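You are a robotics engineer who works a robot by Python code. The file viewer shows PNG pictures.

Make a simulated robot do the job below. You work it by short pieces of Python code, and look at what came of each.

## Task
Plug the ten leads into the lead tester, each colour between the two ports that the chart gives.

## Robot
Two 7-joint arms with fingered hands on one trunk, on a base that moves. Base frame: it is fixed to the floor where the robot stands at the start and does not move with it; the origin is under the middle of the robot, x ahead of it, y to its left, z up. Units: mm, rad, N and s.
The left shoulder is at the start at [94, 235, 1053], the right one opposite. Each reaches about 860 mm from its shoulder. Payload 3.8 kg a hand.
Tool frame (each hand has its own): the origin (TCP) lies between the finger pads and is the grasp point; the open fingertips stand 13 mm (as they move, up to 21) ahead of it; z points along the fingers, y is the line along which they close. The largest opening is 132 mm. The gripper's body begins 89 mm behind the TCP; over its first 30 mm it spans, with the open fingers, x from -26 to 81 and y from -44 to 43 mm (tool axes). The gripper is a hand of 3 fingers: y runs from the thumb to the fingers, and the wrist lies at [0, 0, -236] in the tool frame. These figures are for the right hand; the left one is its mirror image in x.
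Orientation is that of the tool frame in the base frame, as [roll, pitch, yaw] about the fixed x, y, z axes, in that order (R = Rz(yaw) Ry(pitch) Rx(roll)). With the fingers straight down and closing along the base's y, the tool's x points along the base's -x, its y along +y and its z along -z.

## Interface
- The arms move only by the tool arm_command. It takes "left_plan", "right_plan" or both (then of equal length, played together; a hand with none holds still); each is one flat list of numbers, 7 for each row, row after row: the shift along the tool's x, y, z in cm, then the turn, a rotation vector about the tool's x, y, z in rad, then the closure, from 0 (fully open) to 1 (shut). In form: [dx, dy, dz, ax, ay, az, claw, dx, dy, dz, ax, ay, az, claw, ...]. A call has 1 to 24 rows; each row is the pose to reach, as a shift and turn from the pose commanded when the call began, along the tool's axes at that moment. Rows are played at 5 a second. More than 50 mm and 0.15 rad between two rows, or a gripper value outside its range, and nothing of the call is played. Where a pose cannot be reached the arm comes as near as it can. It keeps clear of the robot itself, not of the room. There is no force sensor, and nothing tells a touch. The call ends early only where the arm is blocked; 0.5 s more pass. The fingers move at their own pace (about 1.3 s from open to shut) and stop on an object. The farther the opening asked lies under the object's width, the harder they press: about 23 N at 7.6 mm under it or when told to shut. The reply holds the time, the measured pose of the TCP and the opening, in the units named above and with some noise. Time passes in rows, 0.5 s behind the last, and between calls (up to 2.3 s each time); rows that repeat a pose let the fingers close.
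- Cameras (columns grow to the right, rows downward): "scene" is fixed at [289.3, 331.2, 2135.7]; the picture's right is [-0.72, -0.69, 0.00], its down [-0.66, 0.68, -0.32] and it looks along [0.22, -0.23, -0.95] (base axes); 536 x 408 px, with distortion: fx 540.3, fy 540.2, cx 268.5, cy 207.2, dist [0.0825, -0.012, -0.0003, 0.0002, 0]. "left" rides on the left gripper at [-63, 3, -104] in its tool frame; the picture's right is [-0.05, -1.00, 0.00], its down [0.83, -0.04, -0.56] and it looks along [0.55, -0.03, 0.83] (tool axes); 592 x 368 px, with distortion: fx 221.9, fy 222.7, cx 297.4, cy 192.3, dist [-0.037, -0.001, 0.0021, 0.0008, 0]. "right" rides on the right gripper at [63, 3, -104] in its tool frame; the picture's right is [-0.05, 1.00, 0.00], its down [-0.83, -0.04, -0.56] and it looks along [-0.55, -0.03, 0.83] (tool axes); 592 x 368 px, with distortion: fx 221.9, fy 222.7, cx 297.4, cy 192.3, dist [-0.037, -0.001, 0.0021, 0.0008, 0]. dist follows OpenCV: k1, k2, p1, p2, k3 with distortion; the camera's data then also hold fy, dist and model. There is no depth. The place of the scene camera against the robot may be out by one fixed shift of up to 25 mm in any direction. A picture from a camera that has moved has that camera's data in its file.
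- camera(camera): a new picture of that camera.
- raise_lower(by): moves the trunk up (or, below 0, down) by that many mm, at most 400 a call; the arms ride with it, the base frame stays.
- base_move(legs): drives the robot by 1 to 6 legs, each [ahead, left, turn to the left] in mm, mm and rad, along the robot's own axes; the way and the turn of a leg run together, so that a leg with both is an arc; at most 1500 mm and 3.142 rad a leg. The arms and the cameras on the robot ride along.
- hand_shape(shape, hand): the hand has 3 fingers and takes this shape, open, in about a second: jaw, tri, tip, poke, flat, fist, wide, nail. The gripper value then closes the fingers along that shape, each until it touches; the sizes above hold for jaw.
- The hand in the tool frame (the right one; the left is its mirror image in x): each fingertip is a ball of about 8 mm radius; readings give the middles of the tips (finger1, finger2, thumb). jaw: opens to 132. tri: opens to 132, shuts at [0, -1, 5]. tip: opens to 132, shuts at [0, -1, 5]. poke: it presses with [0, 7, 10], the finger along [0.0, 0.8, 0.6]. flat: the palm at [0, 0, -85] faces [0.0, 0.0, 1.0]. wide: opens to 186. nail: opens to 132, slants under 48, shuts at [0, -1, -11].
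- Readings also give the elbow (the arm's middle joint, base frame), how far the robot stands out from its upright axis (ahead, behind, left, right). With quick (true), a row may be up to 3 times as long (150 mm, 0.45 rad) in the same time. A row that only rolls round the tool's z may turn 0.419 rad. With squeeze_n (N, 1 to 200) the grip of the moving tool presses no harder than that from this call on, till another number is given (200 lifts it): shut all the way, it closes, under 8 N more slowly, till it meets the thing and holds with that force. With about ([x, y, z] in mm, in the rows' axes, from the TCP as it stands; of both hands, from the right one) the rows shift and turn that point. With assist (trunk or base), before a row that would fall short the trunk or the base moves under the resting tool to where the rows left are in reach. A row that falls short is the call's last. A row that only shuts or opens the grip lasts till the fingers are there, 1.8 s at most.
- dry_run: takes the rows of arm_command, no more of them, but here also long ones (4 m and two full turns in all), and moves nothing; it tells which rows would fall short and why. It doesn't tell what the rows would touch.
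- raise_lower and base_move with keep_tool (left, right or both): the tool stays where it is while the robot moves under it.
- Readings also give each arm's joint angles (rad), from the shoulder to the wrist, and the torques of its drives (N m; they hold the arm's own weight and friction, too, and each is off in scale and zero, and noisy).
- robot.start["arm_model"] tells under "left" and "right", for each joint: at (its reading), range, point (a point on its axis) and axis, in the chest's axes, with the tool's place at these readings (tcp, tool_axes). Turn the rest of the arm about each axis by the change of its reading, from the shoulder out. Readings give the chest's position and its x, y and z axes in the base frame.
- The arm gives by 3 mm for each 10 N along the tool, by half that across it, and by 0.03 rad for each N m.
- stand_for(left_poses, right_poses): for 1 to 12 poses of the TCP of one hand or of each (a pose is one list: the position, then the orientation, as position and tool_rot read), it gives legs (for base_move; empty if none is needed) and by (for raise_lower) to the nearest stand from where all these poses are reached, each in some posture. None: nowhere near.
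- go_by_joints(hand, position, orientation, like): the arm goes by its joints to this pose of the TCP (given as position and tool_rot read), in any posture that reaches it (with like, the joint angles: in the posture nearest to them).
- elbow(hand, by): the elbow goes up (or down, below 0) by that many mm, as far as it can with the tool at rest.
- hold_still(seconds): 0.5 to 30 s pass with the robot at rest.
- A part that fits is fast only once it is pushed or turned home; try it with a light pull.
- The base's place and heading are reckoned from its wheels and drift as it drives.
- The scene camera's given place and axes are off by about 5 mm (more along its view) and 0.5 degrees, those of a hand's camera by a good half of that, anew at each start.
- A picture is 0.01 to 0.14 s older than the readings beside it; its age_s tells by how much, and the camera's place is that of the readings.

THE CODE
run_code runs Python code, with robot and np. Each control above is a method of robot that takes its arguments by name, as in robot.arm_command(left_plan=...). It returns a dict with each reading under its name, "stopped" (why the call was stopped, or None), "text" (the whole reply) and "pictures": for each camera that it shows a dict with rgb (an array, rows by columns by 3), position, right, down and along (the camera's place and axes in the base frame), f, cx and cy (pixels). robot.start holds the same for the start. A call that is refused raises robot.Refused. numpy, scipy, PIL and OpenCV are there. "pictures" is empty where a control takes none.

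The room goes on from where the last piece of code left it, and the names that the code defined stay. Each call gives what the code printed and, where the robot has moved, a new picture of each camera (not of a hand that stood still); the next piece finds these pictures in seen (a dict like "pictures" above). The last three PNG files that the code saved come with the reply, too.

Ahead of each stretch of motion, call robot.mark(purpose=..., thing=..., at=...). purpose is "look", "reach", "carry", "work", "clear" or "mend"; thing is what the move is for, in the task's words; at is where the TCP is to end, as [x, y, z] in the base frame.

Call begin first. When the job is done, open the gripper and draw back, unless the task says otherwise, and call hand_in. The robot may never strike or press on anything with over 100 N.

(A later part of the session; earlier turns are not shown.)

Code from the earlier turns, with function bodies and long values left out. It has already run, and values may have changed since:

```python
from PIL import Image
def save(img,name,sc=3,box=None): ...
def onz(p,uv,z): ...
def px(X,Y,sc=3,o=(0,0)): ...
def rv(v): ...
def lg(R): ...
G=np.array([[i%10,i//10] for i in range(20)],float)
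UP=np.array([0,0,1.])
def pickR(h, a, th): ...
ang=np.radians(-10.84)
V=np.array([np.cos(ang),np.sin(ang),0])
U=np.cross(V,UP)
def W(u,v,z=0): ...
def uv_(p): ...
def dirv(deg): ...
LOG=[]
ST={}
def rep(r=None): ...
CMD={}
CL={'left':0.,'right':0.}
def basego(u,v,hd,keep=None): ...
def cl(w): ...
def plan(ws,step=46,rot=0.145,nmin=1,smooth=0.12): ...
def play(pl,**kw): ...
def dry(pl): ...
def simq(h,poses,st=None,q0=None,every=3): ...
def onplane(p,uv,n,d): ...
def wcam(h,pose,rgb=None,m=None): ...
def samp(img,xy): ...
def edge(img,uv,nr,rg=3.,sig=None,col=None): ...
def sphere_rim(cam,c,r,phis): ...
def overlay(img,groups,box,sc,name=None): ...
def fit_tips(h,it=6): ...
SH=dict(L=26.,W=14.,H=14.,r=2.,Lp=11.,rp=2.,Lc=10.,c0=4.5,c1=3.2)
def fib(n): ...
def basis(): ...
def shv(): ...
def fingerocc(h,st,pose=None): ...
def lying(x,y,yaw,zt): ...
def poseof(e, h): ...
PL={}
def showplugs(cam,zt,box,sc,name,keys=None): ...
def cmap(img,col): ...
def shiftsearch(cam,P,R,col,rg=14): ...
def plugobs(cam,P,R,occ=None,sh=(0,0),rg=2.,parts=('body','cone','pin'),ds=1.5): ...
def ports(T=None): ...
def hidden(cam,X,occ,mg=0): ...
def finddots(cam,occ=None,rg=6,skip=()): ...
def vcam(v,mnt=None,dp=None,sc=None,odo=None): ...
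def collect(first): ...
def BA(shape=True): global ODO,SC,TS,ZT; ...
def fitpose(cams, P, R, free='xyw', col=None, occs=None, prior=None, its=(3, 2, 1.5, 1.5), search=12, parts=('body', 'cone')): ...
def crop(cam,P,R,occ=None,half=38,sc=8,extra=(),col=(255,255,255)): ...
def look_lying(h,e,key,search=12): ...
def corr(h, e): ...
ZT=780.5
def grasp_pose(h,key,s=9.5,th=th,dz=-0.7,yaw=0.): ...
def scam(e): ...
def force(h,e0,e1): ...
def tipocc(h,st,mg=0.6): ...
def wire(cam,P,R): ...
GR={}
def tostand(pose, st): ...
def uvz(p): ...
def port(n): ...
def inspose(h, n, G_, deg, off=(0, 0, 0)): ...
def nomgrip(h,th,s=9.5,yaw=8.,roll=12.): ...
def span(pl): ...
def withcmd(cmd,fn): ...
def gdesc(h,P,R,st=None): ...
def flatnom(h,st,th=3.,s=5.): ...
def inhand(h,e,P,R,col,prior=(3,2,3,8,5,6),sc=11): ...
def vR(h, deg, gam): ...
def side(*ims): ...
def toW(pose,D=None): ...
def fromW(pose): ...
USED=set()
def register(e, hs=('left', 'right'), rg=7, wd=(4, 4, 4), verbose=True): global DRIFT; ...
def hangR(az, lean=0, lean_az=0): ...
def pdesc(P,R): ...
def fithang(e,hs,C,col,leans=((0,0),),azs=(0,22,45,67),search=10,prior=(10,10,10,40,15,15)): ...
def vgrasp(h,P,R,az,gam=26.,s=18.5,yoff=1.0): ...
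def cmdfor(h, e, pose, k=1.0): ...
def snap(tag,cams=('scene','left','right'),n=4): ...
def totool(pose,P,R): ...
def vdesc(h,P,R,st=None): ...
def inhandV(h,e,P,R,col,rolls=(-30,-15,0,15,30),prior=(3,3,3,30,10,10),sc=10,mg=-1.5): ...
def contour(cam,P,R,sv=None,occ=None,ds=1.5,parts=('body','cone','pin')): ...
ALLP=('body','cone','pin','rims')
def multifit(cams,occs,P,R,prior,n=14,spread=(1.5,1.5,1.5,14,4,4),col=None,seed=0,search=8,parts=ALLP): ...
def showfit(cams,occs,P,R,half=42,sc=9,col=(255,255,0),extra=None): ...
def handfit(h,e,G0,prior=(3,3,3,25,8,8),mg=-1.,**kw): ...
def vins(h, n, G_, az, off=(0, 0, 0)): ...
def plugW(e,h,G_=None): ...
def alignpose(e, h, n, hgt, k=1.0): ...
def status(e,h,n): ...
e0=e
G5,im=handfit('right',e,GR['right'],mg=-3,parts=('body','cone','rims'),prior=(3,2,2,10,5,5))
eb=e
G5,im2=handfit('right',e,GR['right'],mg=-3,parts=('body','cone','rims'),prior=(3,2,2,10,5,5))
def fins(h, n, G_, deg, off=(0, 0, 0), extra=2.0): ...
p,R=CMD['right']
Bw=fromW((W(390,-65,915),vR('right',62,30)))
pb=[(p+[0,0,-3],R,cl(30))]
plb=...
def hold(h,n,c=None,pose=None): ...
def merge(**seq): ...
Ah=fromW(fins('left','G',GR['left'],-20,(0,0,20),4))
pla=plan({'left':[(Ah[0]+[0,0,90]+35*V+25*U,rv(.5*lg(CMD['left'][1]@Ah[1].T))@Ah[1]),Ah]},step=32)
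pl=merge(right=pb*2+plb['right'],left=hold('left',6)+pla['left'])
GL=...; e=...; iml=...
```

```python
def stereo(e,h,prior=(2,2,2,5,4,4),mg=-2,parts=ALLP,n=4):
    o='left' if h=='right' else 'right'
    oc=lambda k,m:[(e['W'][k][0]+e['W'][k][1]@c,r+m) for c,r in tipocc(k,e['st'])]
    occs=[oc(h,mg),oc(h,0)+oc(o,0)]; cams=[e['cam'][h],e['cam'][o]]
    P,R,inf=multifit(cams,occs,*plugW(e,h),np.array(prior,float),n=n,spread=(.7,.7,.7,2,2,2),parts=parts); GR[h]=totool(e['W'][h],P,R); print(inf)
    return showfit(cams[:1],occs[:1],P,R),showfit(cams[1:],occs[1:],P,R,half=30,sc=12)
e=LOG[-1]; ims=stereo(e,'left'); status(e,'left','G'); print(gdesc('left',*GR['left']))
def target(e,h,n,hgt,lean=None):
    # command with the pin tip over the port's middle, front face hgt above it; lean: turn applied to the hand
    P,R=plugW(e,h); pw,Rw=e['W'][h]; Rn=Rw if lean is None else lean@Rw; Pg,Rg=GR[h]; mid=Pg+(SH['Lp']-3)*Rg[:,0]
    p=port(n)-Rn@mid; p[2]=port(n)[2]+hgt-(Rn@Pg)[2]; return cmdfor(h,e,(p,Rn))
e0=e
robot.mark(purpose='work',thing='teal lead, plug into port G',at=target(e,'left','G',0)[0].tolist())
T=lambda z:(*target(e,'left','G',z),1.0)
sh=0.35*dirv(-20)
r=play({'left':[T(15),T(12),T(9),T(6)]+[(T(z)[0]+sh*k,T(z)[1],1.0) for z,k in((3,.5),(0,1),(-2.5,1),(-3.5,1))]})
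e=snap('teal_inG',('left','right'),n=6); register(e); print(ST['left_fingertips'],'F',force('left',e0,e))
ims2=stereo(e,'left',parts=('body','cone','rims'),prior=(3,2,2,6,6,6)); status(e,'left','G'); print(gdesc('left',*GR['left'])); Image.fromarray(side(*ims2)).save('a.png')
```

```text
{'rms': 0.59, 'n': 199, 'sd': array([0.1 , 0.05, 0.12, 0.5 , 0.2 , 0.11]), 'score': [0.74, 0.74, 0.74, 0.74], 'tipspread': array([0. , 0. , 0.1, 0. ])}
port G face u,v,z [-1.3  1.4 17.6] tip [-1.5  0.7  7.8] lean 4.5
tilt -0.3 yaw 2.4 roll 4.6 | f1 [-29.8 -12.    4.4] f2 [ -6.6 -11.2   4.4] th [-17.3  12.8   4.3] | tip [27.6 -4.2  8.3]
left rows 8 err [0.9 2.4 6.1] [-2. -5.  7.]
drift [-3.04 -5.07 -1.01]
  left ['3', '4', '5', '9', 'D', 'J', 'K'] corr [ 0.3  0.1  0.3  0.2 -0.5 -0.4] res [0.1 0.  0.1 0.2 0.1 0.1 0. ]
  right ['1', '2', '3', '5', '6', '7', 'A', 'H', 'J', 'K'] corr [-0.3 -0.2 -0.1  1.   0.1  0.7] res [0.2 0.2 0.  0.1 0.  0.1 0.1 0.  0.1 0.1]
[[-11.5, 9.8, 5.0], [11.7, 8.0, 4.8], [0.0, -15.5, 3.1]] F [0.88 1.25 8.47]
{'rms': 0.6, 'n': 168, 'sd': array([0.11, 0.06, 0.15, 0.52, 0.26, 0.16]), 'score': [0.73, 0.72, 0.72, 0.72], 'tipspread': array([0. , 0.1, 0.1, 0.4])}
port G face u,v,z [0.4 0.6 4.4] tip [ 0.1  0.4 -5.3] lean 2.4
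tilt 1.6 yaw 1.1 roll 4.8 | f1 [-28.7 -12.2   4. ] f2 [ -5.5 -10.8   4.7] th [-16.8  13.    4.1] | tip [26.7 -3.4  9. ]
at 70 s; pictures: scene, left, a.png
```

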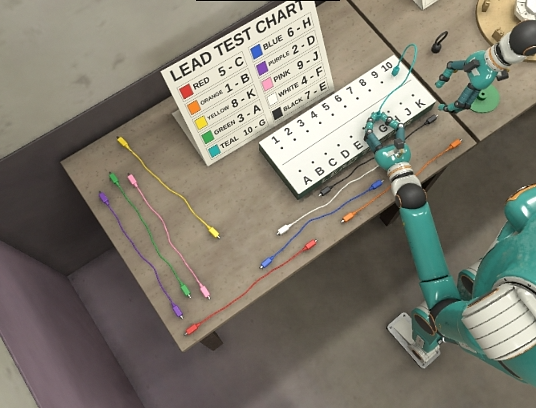

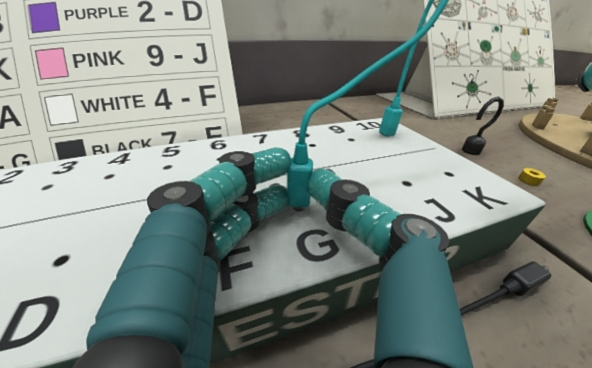

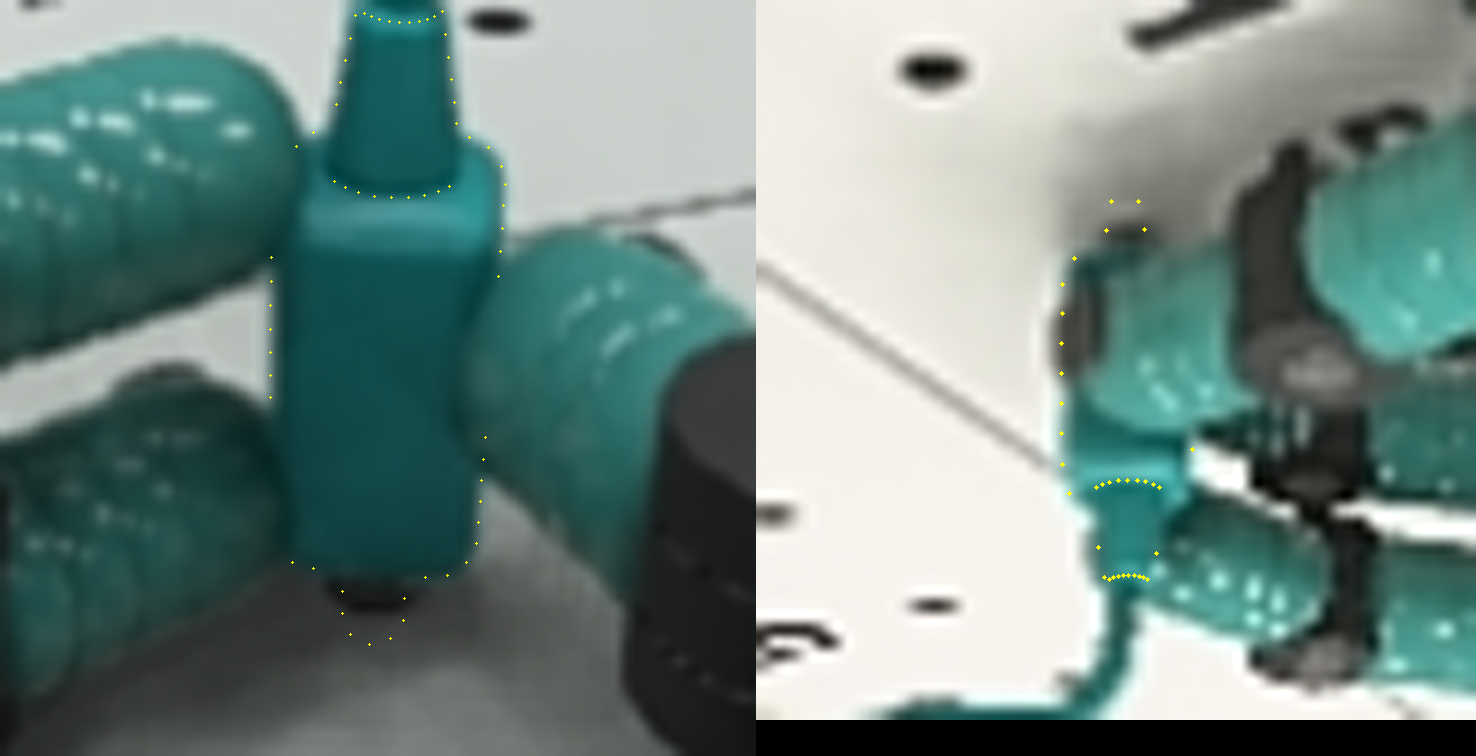

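```python
p,R=CMD['left']
r=play({'left':[(p+[0,0,-z]-0.15*z*dirv(-20),R,1.0) for z in(2,4,5.5)]})
e=snap('teal_inG2',('left','right'),n=6); register(e); print(ST['left_fingertips'],'F',force('left',e0,e))
ims2=stereo(e,'left',parts=('body','cone','rims'),prior=(3,2,2,6,6,6)); status(e,'left','G'); print(gdesc('left',*GR['left'])); Image.fromarray(side(*ims2)).save('a.png')
```

```text
left rows 3 err [-0.8  0.1  6.7] [-3. -9.  5.]
drift [-2.81 -4.45 -0.2 ]
  left ['3', '4', '5', '8', '9', 'D', 'J', 'K'] corr [ 0.5  0.7  0.2  0.2 -0.8 -0.5] res [0.  0.1 0.1 0.1 0.1 0.1 0.1 0. ]
  right ['1', '2', '3', '5', '6', '7', '9', 'A', 'B', 'H', 'J', 'K'] corr [-0.5 -0.6 -0.1 -1.   0.3  1.1] res [0.  0.2 0.1 0.2 0.1 0.1 0.1 0.1 0.1 0.1 0.  0.1]
[[-12.1, 9.2, 3.9], [11.7, 8.0, 4.8], [0.0, -15.5, 3.1]] F [-0.47  2.68 10.95]
{'rms': 0.61, 'n': 168, 'sd': array([0.12, 0.08, 0.16, 0.57, 0.25, 0.16]), 'score': [0.71, 0.71, 0.71, 0.7], 'tipspread': array([0., 0., 0., 1.])}
port G face u,v,z [0.2 0.4 0.1] tip [-0.2  0.3 -9.7] lean 2.5
tilt 1.7 yaw 0.5 roll 2.7 | f1 [-29.3 -11.8   4.6] f2 [ -5.5 -10.8   4.3] th [-17.   12.8   4.6] | tip [26.8 -3.2  9.1]
at 71 s; pictures: scene, left, a.png
```

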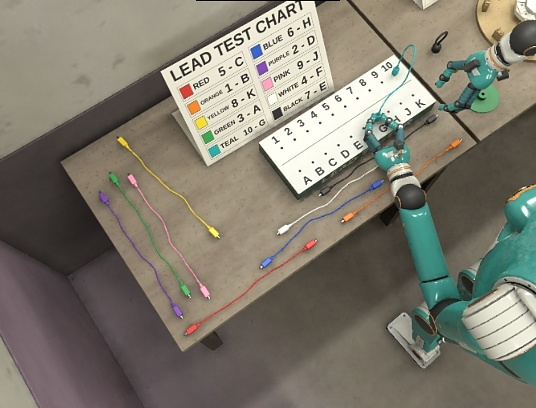

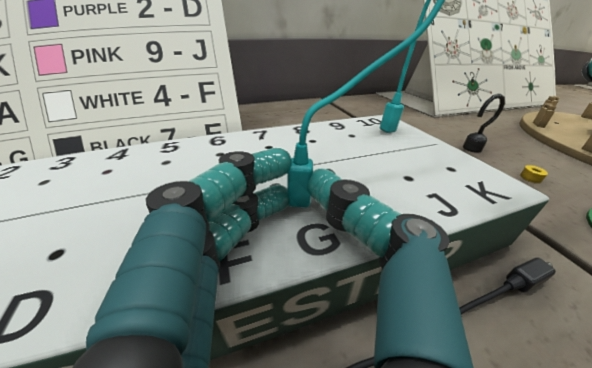

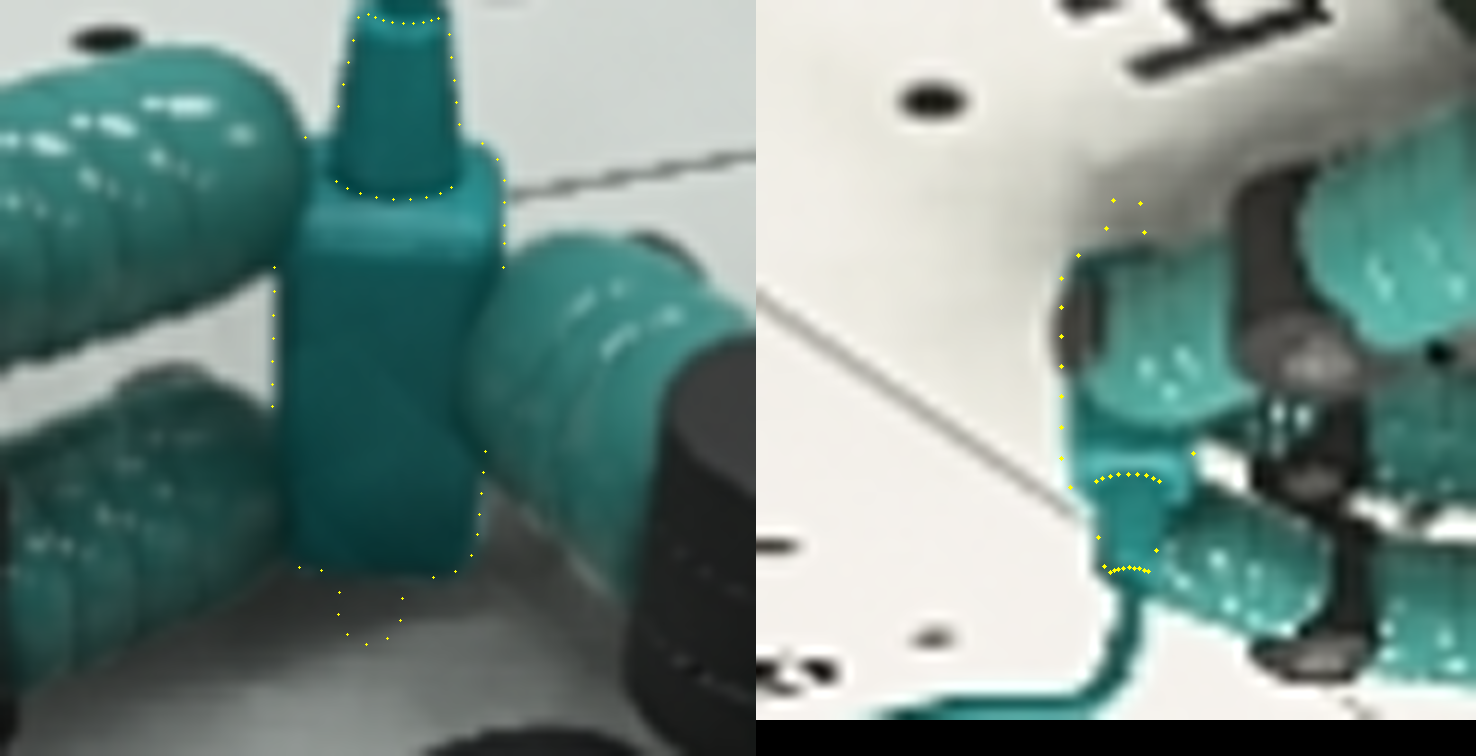

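```python
p,R=CMD['left']; eb=e
r=play({'left':[(p+[0,0,z],R,1.0) for z in(4,8,11.5)]})
e=snap('teal_pullG',('left','right'),n=6); register(e); print(ST['left_fingertips'],'F',force('left',e0,e),'hand rose',e['W']['left'][0]-eb['W']['left'][0])
ims2=stereo(e,'left',parts=('body','cone','rims'),prior=(3,2,2,6,6,6)); status(e,'left','G'); Image.fromarray(side(*ims2)).save('a.png')
# the arch, from the scene and right cameras
save(e['scene']['rgb'],'b.png',8,(340,20,480,160))
```

```text
left rows 3 err [ 1.   1.8 -4.1] [ 8. 10.  8.]
drift [-2.35 -4.8  -0.62]
  left ['3', '4', '5', '8', '9', 'D', 'J', 'K'] corr [ 0.2 -0.2  0.7  0.1 -1.1 -0.3] res [0.  0.1 0.1 0.1 0.2 0.1 0.1 0. ]
  right ['1', '2', '3', '5', '6', '7', '9', 'A', 'B', 'H', 'J', 'K'] corr [-0.2  0.1 -0.6 -1.7  1.6  0.4] res [0.1 0.1 0.1 0.1 0.  0.2 0.2 0.1 0.2 0.1 0.1 0.1]
[[-12.1, 9.2, 3.9], [11.7, 8.0, 4.8], [0.0, -15.5, 3.1]] F [ 0.13  0.04 -7.61] hand rose [0.46 0.22 1.36]
{'rms': 0.56, 'n': 168, 'sd': array([0.11, 0.07, 0.14, 0.55, 0.25, 0.15]), 'score': [0.76, 0.76, 0.76, 0.76], 'tipspread': array([0. , 0. , 0.1, 0. ])}
port G face u,v,z [-0.1  0.2  0.1] tip [-0.5 -0.2 -9.7] lean 3.9
Traceback (most recent call last):
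  File "code58", line 7, in <module>
    save(e['scene']['rgb'],'b.png',8,(340,20,480,160))
         ~^^^^^^^^^
KeyError: 'scene'
at 72 s; pictures: scene, left, a.png
```

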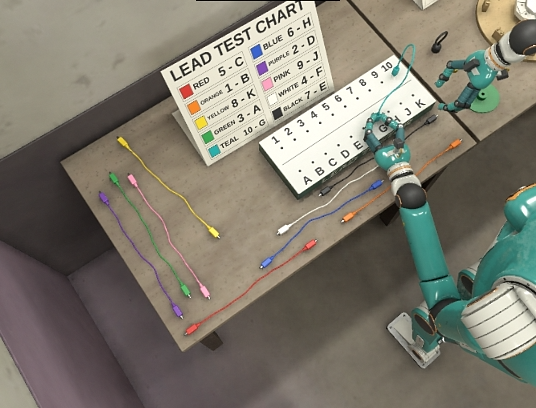

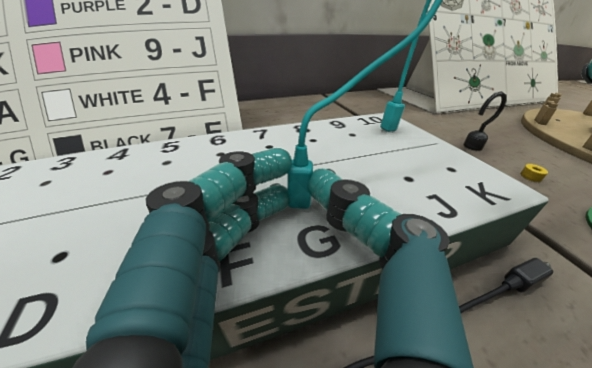

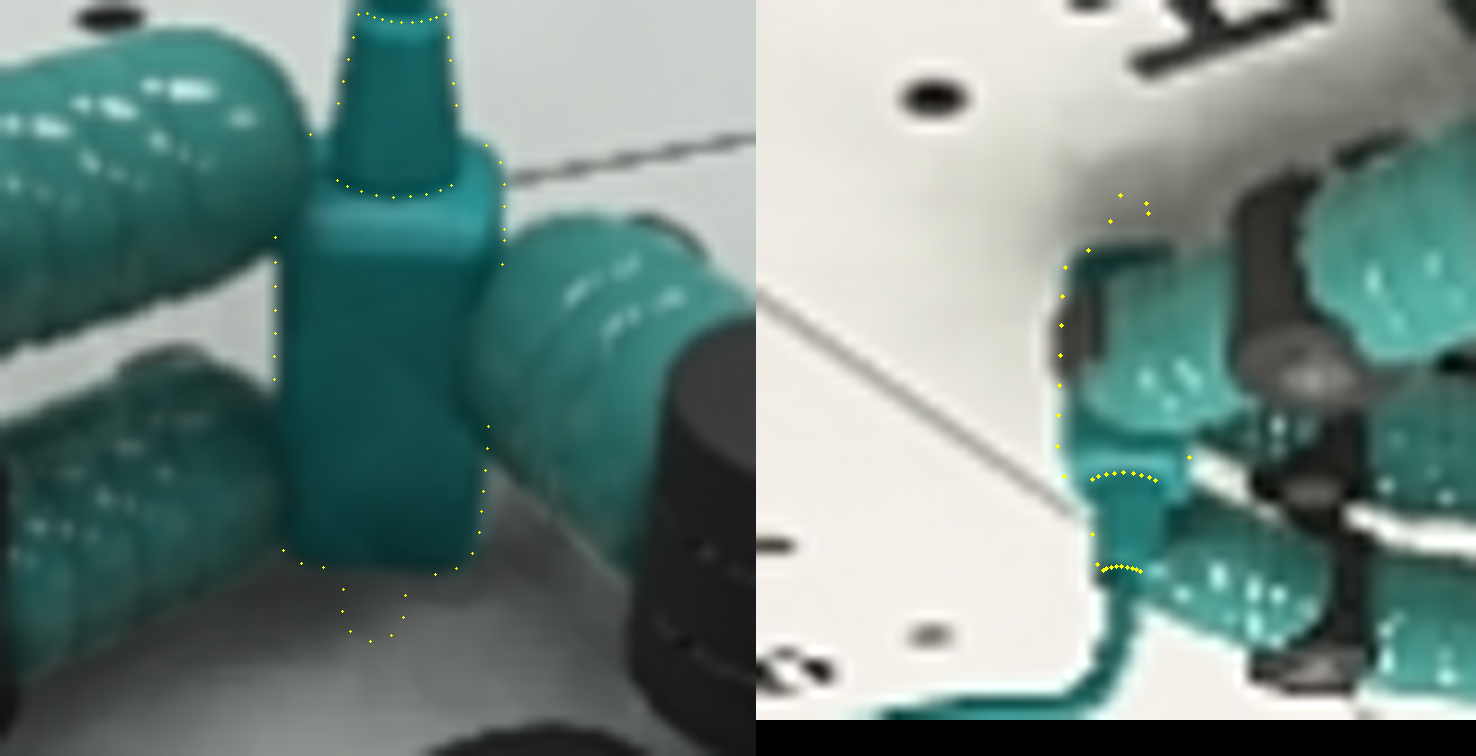

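```python
USED.add('G'); e=LOG[-1]
def rel(pose,st): return tostand(pose,st)
def Ago(key,s=5.4,up=0.):
    # left hand's flat grasp on a lying plug (tester-fixed frame), tips just on the table
    x,y,w=PL[key]; a=np.array([np.cos(w),np.sin(w),0]); R=pickR('left',a,np.radians(3))@rv([np.radians(-3.),0,0])
    p=np.array([x,y,0])-a*(s+(R@[12,0,5])@a)+R[:,1]*0.8; p[2]=795.2+up
    return p,R
stA=(90,-530,15)
p,R=CMD['left']
Ap=rel(fromW(Ago('org_l',up=48)),stA); Bw=rel((W(235,-115,950),vR('right',55,26)),stA); print(uvz(Ap[0]),uvz(Bw[0]))
rl=[(p+[0,0,-4.5],R,cl(28))]*2
back=p-42*R[:,2]+[0,0,6]
pa=withcmd({'left':rl[0][:2]},lambda:plan({'left':[(back,R,cl(28)),(back-45*V+[0,0,35]+10*U,rv(.3*lg(Ap[1]@R.T))@R),(Ap[0]+[0,0,22],rv(.8*lg(Ap[1]@R.T))@R),(Ap[0]+[0,0,5],Ap[1])]},rot=.149))
pa['left']=[(a,b,cl(28)) for a,b,c in pa['left']]
pb=plan({'right':[(*Bw,cl(40))]},nmin=8)
pl=merge(left=rl+pa['left'],right=pb['right']); dry(pl); simq('left',pl['left'],every=2); simq('right',pl['right'],every=8)
print([ (uvz(a).round()) for a,b,c in pl['left'][::2]])
```

```text
[ 296.43 -186.89  843.2 ] [ 504.48 -197.12  950.  ]
dry 19 rows: every row is in reach
   left 0 [ 0.28 -0.07 -0.3   1.76 -0.12 -0.29  1.57] 0.000 [  53. -499.  828.]
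   left 2 [ 0.26 -0.06 -0.31  1.8  -0.12 -0.31  1.57] 0.000 [  48. -505.  827.]
   left 4 [ 0.22  0.09 -0.4   2.04 -0.05 -0.56  1.54] 0.000 [   2. -517.  826.]
   left 6 [ 0.35  0.26 -0.45  2.2   0.11 -0.94  1.48] 0.000 [ -47. -471.  836.]
   left 8 [ 0.5   0.34 -0.49  2.28  0.26 -1.27  1.41] 0.000 [ -65. -418.  854.]
   left 10 [ 0.66  0.35 -0.56  2.27  0.38 -1.56  1.36] 0.000 [ -57. -370.  872.]
   left 12 [ 0.81  0.31 -0.64  2.21  0.5  -1.8   1.33] 0.000 [ -31. -328.  893.]
   left 14 [ 0.95  0.24 -0.72  2.09  0.61 -1.99  1.28] 0.000 [   5. -296.  914.]
   left 16 [ 1.16  0.26 -0.87  1.91  0.86 -2.01  1.28] 0.000 [  17. -251.  964.]
   left 18 [ 1.23  0.26 -0.93  1.82  0.94 -2.01  1.25] 0.000 [  26. -239.  982.]
   right 0 [ 1.46  1.27 -1.24  2.01  1.53 -0.9  -1.56] 0.000 [ 738. -292. 1166.]
   right 8 [ 0.87  1.82 -0.65  2.51  1.49 -0.91 -1.16] 0.000 [ 806. -449. 1230.]
   right 16 [ 0.87  1.82 -0.65  2.51  1.49 -0.91 -1.16] 0.000 [ 806. -449. 1230.]
   right 18 [ 0.87  1.82 -0.65  2.51  1.49 -0.91 -1.16] 0.000 [ 806. -449. 1230.]
[array([240.,  -1., 848.]), array([238.,  -9., 851.]), array([230., -50., 870.]), array([234., -73., 887.]), array([244., -99., 891.]), array([ 261., -128.,  883.]), array([ 279., -157.,  874.]), array([ 293., -181.,  865.]), array([ 296., -187.,  853.]), array([ 296., -187.,  848.])]
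at 72 s; pictures: scene
```

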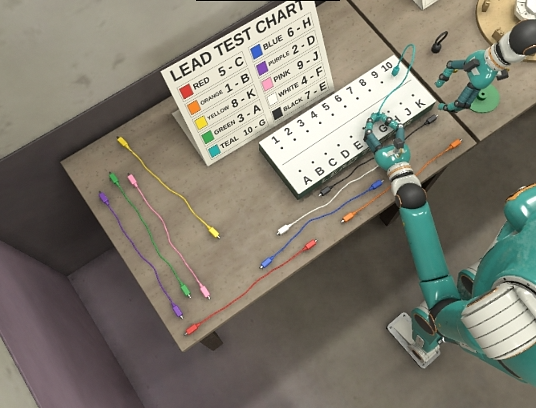

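```python
stA=(90,-540,15)
Ap=rel(fromW(Ago('org_l',up=45)),stA); Bw=rel((W(215,-55,955),vR('right',55,26)),stA)
pa=withcmd({'left':rl[0][:2]},lambda:plan({'left':[(back,R,cl(28)),(back-45*V+[0,0,35]+10*U,rv(.3*lg(Ap[1]@R.T))@R),(Ap[0]+[0,0,22],rv(.8*lg(Ap[1]@R.T))@R),(Ap[0],Ap[1])]},rot=.149))
pa['left']=[(a,b,cl(28)) for a,b,c in pa['left']]
pb=plan({'right':[(*Bw,cl(40))]},nmin=8)
pl=merge(left=rl+pa['left'],right=pb['right']); simq('right',pl['right'],every=30)
if dry(pl):
    robot.mark(purpose='clear',thing='teal lead',at=Ap[0].tolist())
    r=play(pl); rep(r)
    robot.mark(purpose='reach',thing='orange lead, left plug',at=fromW(Ago('org_l'))[0].tolist())
    r=basego(*stA); rep(r); e=snap('org_pre'); register(e,rg=10)
```

```text
right 0 [ 1.46  1.27 -1.24  2.    1.53 -0.91 -1.57] 0.000 [ 736. -291. 1166.]
   right 18 [ 1.44  1.68 -1.2   2.28  1.53 -0.93 -1.26] 0.000 [ 792. -395. 1224.]
dry 19 rows: every row is in reach
left rows 19 err [ 0.7  0.6 -1.2] [ 2. -2.  1.]
right rows 19 err [2.2 1.1 0.4] [-3. -3.  1.]
stopped: None t 75.9
left uvz [ 298.2 -176.7  839. ] w 27.4 q [ 1.37  0.34 -1.09  1.77  1.09 -1.82  1.31] elb [  15. -217. 1023.]
right uvz [ 501.2 -122.4  955.4] w 40.2 q [ 1.41  1.67 -1.18  2.28  1.52 -0.94 -1.25] elb [ 793. -394. 1223.]
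base uv [ 260. -562.] hd 0.4 chest [13.9, -264.3, 1154.4] out [473.0, 280.0, 319.0, 609.0]
stopped: None t 78.3
left uvz [  29.7 -154.7  839.1] w 27.4 q [ 1.36  0.35 -1.09  1.77  1.09 -1.82  1.31] elb [-234. -266. 1024.]
right uvz [213.5 -51.9 954.2] w 40.2 q [ 1.41  1.67 -1.18  2.28  1.52 -0.94 -1.25] elb [ 564. -241. 1222.]
base uv [  89. -539.] hd 15.1 chest [69.8, -100.8, 1156.4] out [473.0, 280.0, 319.0, 608.0]
drift [-2.84 -2.33  0.29]
  left ['A', 'B'] corr [-0.1 -0.1  0.1 -0.3 -0.1  0.2] res [0. 0.]
  right ['1', '2', '3', '5', '6', '7', '8', '9', 'B', 'C', 'D', 'E', 'F', 'H'] corr [0.  0.2 0.5 0.2 1.2 0.3] res [0.1 0.1 0.1 0.  0.1 0.1 0.  0.1 0.1 0.  0.1 0.1 0.1 0.1]
at 78 s; pictures: scene, right, left
```

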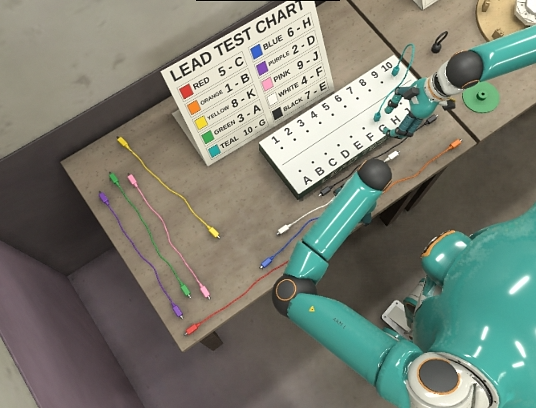

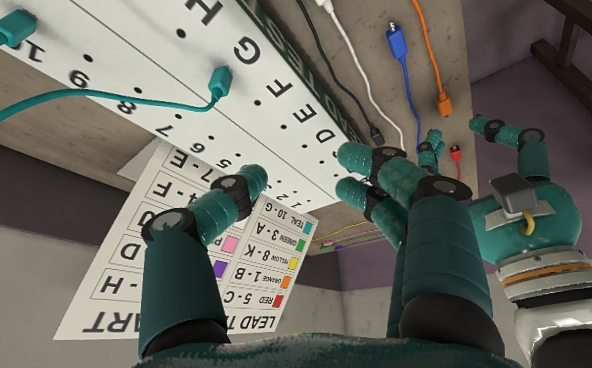

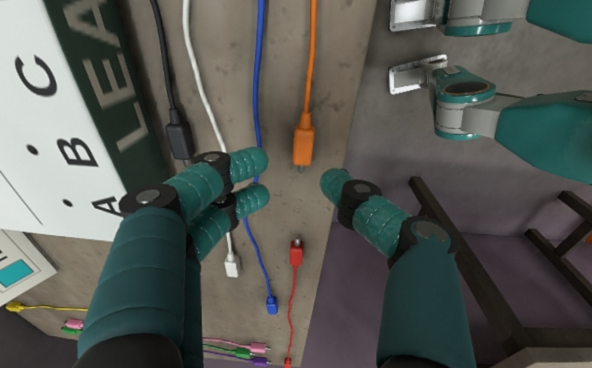

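```python
import inspect
names='upd rep cl resync basego tostand rel plan play dry simq withcmd hold merge span pickR insR vR snap register toW fromW cmdfor poseof corr wcam tcam scam proj onz tri px force fitpose lying look_lying fingerocc tipocc crop showfit side save overlay fithang hangR pdesc multifit handfit inhand flatnom gdesc vdesc totool plugW stereo status alignpose target vins fins inspose vgrasp Ago'.split()
e=LOG[-1]
save(e['scene']['rgb'],'s.png',2); save(e['left']['rgb'],'l.png',2); save(e['right']['rgb'],'r.png',2)
```

```text
at 78 s; pictures: s.png, l.png, r.png
```

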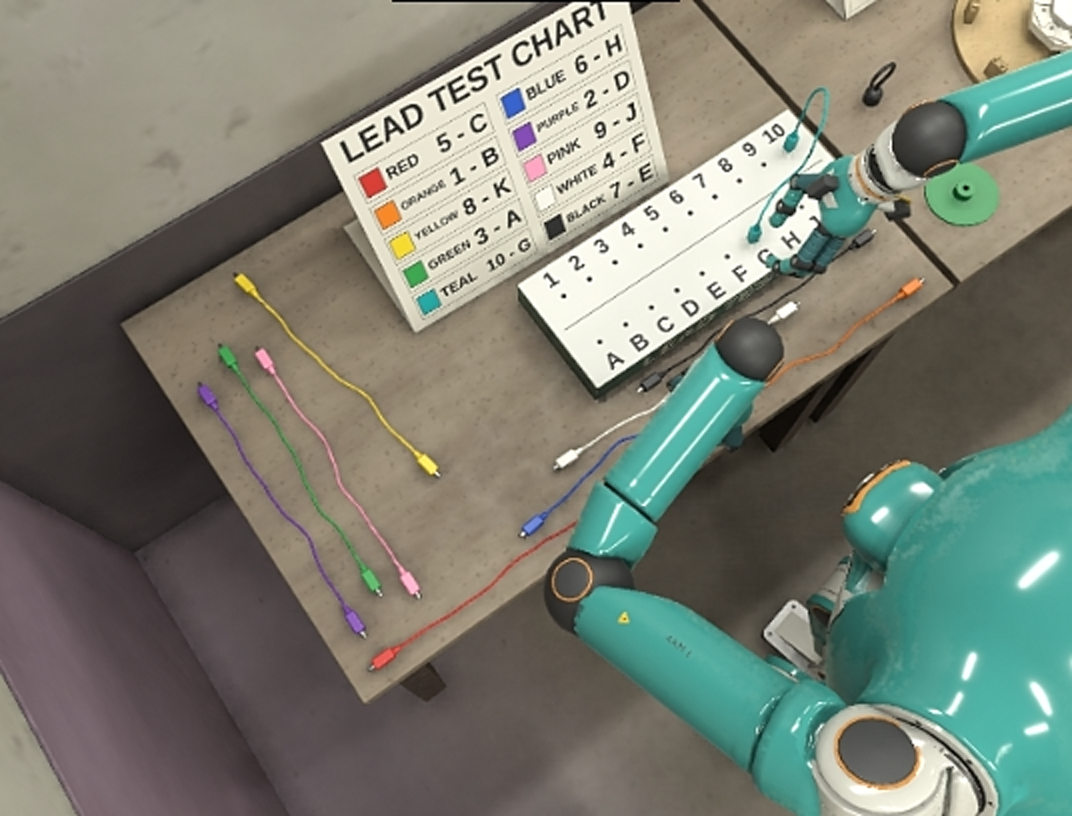

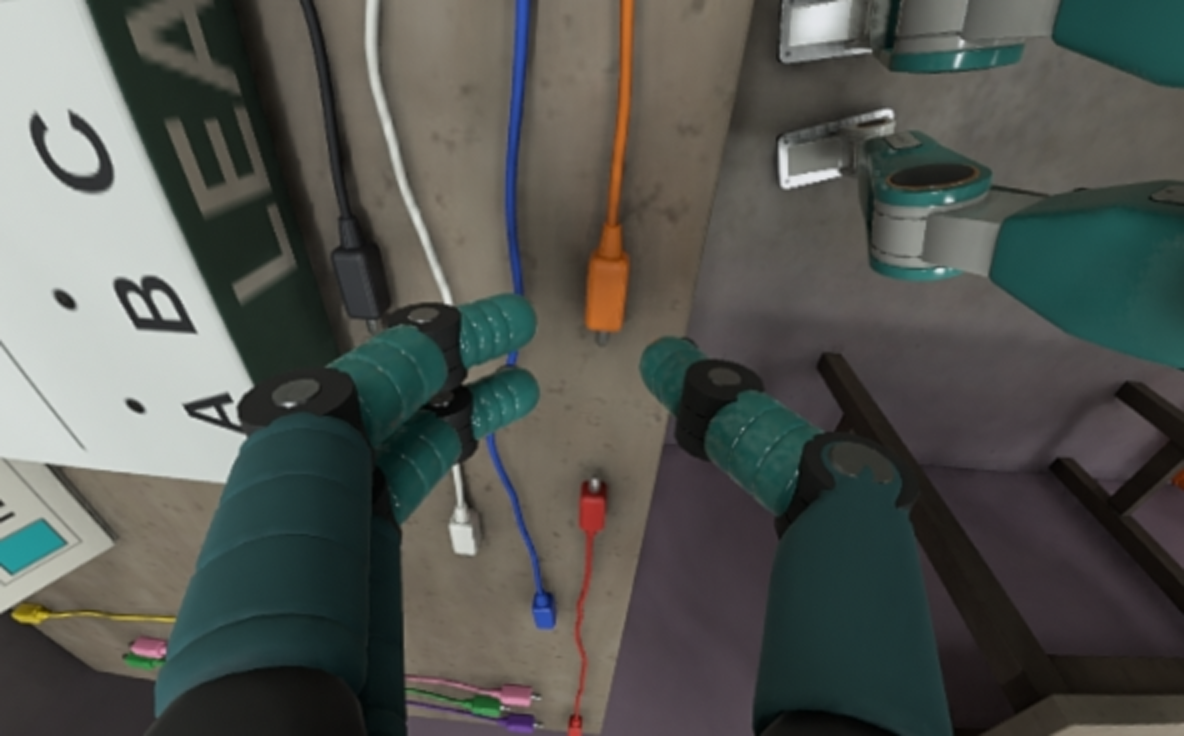

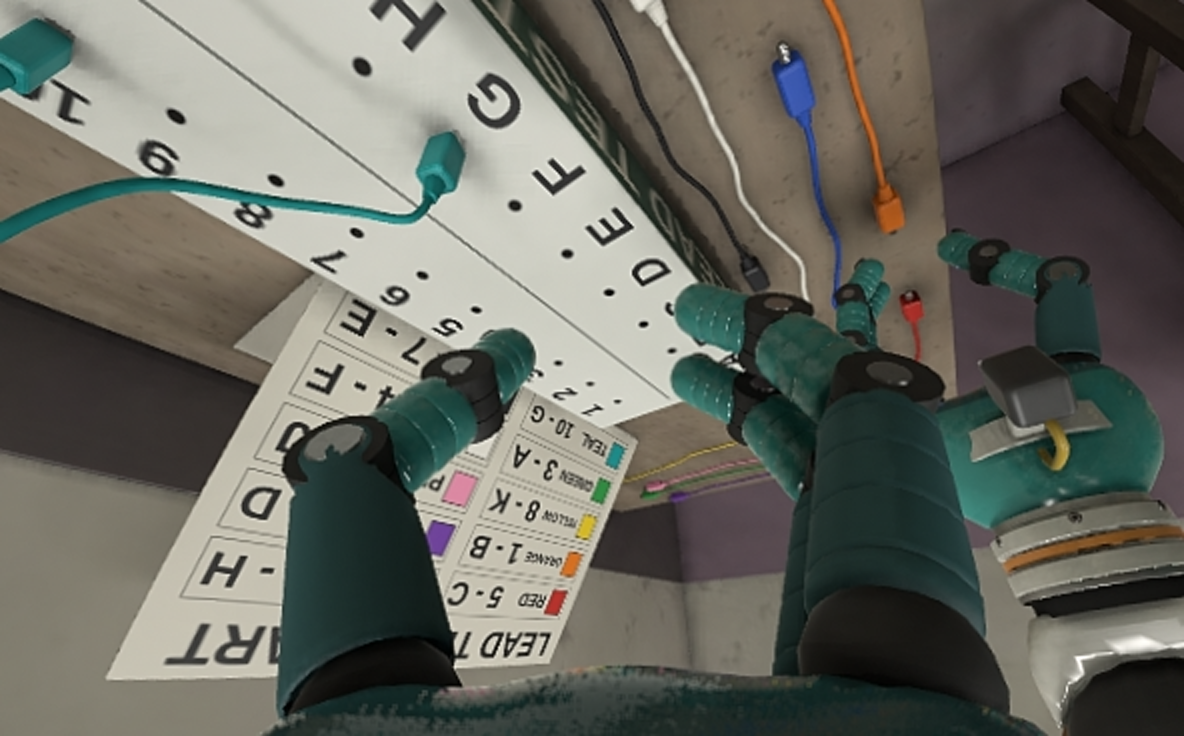

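```python
def relook(e,key,hs=('left',),search=12,z=False):
    cams=[e['cam'][h] for h in hs]
    occs=[sum([fingerocc(k,e['st'],e['W'][k]) for k in e['W']],[]) for h in hs]
    P,R,inf=fitpose(cams,*lying(*PL[key],ZT),col=key.split('_')[0],occs=occs,search=search)
    PL[key]=np.r_[P[:2],np.arctan2(R[1,0],R[0,0])]
    print(key,uv_(P).round(1),round(np.degrees(PL[key][2]-ang),1),inf,'in tool',(e['W'][hs[0]][1].T@(P-e['W'][hs[0]][0])).round(1))
    return side(*[crop(c,P,R,o,col=(255,0,0) if 'white' in key else (255,255,255)) for c,o in zip(cams,occs)])
e=LOG[-1]
print(uv_(PL['org_l']),np.degrees(PL['org_l'][2]-ang))
im2=relook(e,'org_l',('right',))
im3=relook(e,'org_l',('left','right'))
im=relook(e,'org_l')
Image.fromarray(side(im,im2)).save('a.png')
g=Ago('org_l'); print(uvz(g[0]), uvz(e['W']['left'][0]), uvz(CMD['left'][0]), (lg(g[1]@e['W']['left'][1].T)*57.3).round(1))
c=cmdfor('left',e,g); print(uvz(c[0]))
print(CL, ST['left_fingertips'])
```

```text
[  18.46 -159.65] 90.14461852337105
org_l [  19.2 -160.6] 91.3 {'rms': 0.64, 'n': 53, 'sd': array([0.23, 0.4 , 0.4 ])} in tool [-17.4 199.8 195. ]
org_l [  18.9 -159.8] 89.7 {'rms': 0.54, 'n': 166, 'sd': array([0.09, 0.12, 0.13])} in tool [11.4 -5.4 52.5]
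org_l [  18.9 -159.7] 89.5 {'rms': 0.41, 'n': 115, 'sd': array([0.1 , 0.12, 0.14])} in tool [11.4 -5.3 52.5]
[  36.56 -159.02  795.2 ] [  33.07 -157.03  839.41] [  29.66 -154.67  839.83] [-0.   0.1 -1.1]
[  33.14 -156.66  795.62]
{'left': 0.7878787878787878, 'right': 0.696969696969697} [[-11.7, 21.4, 5.3], [12.5, 22.0, 4.8], [0.3, -22.8, 5.4]]
at 78 s; pictures: a.png
```

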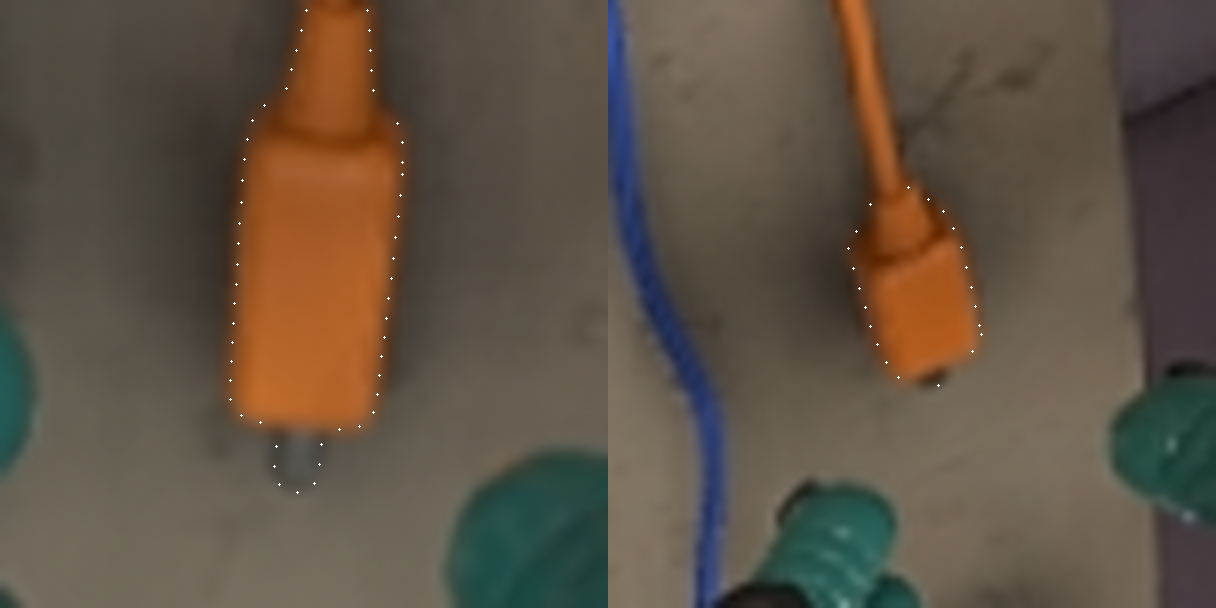

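```python
print('blue cable',[uv_(onz(e['cam']['left'],px(*q,sc=2),ZT+2)[0]).round() for q in [(512,180),(514,260),(516,290),(512,360)]])
def Agrip(e,key,s=5.4,zc=790.0,w=23):
    g=cmdfor('left',e,Ago(key,s)); p=g[0].copy(); 
    pl=plan({'left':[(p+[0,0,6],g[1],cl(w))]},step=30,nmin=2)
    pp=p.copy(); pp[2]=zc
    pl['left']+=[(p-[0,0,1.5],g[1],cl(w)),(pp,g[1],cl(w)),(pp,g[1],1.0)]
    robot.mark(purpose='reach',thing=NAME[key.split('_')[0]]+' lead',at=[float(x) for x in p])
    return play(pl,squeeze_n=15)
NAME=dict(teal='teal',yel='yellow',pink='pink',green='green',purp='purple',red='red',blue='blue',org='orange',white='white',black='black')
e0=e
r=Agrip(e,'org_l'); rep()
e=snap('org_grip'); register(e)
print('force',force('left',e0,e).round(1))
G,im=handfit('left',e,flatnom('left',e['st']),mg=-2,prior=(3,2,2,8,5,5),spread=(1,1,1,3,2,2),n=6); GR['left']=G
print(gdesc('left',*G,e['st']),G[0].round(1))
Image.fromarray(im).save('a.png')
```

```text
blue cable [array([  68., -126.]), array([  40., -125.]), array([  28., -125.]), array([  -5., -122.])]
left rows 5 err [-2.1 -0.8  4.3] [-3.  4. -2.]
left uvz [  34.3 -158.6  794.3] w 9.7 q [ 1.35  0.35 -1.2   1.72  1.06 -1.69  1.29] elb [-235. -273. 1019.]
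right uvz [213.  -53.  954.6] w 40.2 q [ 1.41  1.67 -1.18  2.28  1.52 -0.94 -1.25] elb [ 561. -239. 1221.]
base uv [  89. -539.] hd 15.1 chest [67.8, -101.1, 1155.2] out [473.0, 280.0, 320.0, 609.0]
Traceback (most recent call last):
  File "code66", line 12, in <module>
    e=snap('org_grip'); register(e)
                        ~~~~~~~~^^^
  File "code44", line 16, in register
    dots=[finddots(wcam(h,hp(x,i),e[h]['rgb']),fingerocc(h,e['st'],hp(x,i)),r_,[names.index(n) for n in USED]) for i,h in enumerate(hs)]
                                                                                ~~~~~~~~~~~^^^
ValueError: 'G' is not in list
at 80 s; pictures: scene, left
```

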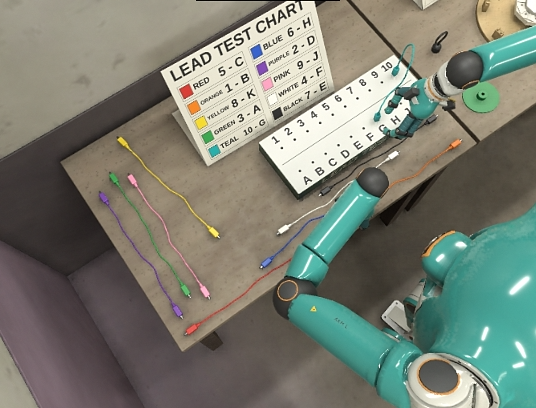

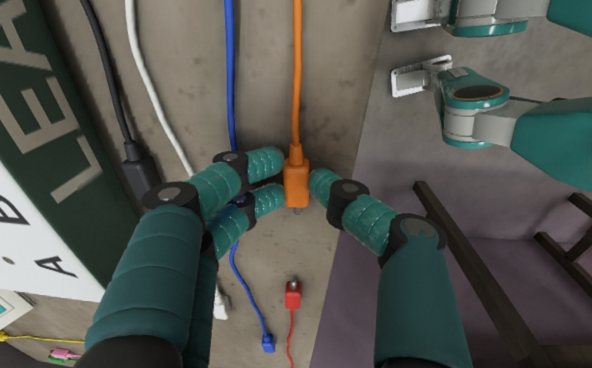

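```python
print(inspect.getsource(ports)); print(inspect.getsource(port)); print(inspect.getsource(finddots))
print([uv_(p).round() for p in ports()])
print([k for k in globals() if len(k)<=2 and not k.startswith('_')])
```

```text
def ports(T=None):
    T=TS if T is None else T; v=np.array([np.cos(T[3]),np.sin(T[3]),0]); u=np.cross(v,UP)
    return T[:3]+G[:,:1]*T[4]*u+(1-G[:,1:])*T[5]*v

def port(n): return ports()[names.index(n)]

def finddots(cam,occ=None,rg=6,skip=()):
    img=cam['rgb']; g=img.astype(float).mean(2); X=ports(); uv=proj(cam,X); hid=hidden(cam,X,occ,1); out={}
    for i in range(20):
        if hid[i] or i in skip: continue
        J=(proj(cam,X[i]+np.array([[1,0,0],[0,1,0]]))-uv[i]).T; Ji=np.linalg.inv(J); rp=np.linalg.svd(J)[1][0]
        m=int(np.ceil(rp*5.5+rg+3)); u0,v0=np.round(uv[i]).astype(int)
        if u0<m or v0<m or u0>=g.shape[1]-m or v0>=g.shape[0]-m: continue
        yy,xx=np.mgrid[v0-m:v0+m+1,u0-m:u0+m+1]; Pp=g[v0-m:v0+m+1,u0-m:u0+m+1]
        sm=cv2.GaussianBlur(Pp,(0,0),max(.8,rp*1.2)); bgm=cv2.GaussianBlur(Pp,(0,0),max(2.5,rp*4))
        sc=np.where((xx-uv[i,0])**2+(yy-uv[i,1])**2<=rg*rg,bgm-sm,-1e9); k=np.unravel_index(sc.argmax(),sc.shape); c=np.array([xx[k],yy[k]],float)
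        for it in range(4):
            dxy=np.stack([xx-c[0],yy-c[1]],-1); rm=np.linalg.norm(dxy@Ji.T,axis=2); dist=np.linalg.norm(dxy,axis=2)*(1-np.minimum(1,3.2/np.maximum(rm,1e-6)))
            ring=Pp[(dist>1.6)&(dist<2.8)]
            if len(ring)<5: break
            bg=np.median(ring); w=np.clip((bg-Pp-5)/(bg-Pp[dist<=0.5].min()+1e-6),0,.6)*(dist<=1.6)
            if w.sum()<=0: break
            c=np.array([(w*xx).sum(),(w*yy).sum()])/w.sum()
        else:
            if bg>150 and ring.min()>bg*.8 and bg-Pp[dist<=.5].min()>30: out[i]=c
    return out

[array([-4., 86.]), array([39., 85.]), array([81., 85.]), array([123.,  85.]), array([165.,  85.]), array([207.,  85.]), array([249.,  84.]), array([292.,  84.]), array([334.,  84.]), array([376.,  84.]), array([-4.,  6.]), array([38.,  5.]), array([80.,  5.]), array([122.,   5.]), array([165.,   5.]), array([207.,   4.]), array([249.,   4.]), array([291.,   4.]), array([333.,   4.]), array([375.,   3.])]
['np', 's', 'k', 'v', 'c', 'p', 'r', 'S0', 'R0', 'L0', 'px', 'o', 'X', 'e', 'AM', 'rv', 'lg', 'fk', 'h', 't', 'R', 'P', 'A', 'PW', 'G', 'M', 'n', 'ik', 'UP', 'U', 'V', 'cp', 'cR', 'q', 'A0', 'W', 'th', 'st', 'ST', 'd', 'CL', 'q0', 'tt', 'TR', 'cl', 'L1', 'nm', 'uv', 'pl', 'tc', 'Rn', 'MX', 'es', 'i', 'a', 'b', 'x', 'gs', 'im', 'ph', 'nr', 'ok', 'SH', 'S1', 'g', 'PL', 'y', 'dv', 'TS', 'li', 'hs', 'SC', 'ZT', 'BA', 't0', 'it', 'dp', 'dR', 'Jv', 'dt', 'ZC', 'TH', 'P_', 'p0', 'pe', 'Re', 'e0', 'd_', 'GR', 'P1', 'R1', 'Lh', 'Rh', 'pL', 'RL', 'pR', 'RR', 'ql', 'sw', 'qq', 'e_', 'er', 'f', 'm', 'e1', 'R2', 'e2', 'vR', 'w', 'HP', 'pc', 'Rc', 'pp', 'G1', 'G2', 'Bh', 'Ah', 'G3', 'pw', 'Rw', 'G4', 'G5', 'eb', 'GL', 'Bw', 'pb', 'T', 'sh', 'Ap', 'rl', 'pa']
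at 80 s; pictures: none, as the robot has not moved
```

```python
names=[str(i) for i in range(1,11)]+list('ABCDEFGHJK')
KEEP={k:globals()[k] for k in ['names','G','U','V','W','UP','TS','SH','AM','NOM','MNT','CEN','ZT','ang','rv','lg','fk','ik','px','cl','side','plan','port','ports','tri','proj','hold','rel','span','prof','rows','save','crop','snap','stand','target','status','force','edge','ray','wire','frame','unit','meas','shot']}
def sane():
    for k,v in KEEP.items():
        if globals()[k] is not v: print('RESTORED',k); globals()[k]=v
print(uv_(port('1')),uv_(port('B')),uv_(port('K')))
e=LOG[-1]; register(e)
print('force',force('left',LOG[-2],e).round(1))
GR['left'],im=handfit('left',e,flatnom('left',e['st']),mg=-2,prior=(3,2,2,8,5,5),spread=(1,1,1,3,2,2),n=6)
print(gdesc('left',*GR['left'],e['st']),GR['left'][0].round(1), e['st']['left_fingertips'])
Image.fromarray(im).save('a.png')
```

```text
[-3.56 85.74] [38.13  5.31] [375.4    3.35]
drift [-2.34 -2.84  0.19]
  left [] corr [-0. -0.  0.  0. -0. -0.] res [0.]
  right ['1', '2', '3', '5', '6', '7', '8', '9', 'B', 'C', 'D', 'E', 'F', 'H'] corr [ 0.  -0.   0.3  0.7  1.5 -0.1] res [0.1 0.1 0.1 0.1 0.1 0.1 0.  0.1 0.1 0.1 0.1 0.1 0.1 0.1]
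force [-2.7  2.4 14.6]
left gam -88.8 side -4.1 | f1 [-30.1 -12.6   2.3] f2 [ -5.9 -13.8   2.6] th [-16.8  15.2   3.2] | tip [26.9 -3.   8.6] {'rms': 0.56, 'n': 179, 'sd': array([0.26, 0.05, 0.38, 0.43, 0.27, 0.1 ]), 'score': [0.79, 0.79, 0.79, 0.79], 'tipspread': array([0. , 0. , 0. , 0.1])}
tilt 1.2 yaw 4.1 roll 2.0 | f1 [-30.1 -12.6   2.3] f2 [ -5.9 -13.8   2.6] th [-16.8  15.2   3.2] | tip [26.9 -3.   8.6] [17.1 -2.3  8.4] [[-12.0, 12.5, 5.9], [12.2, 12.0, 6.2], [-0.7, -16.1, 4.3]]
at 80 s; pictures: a.png
```

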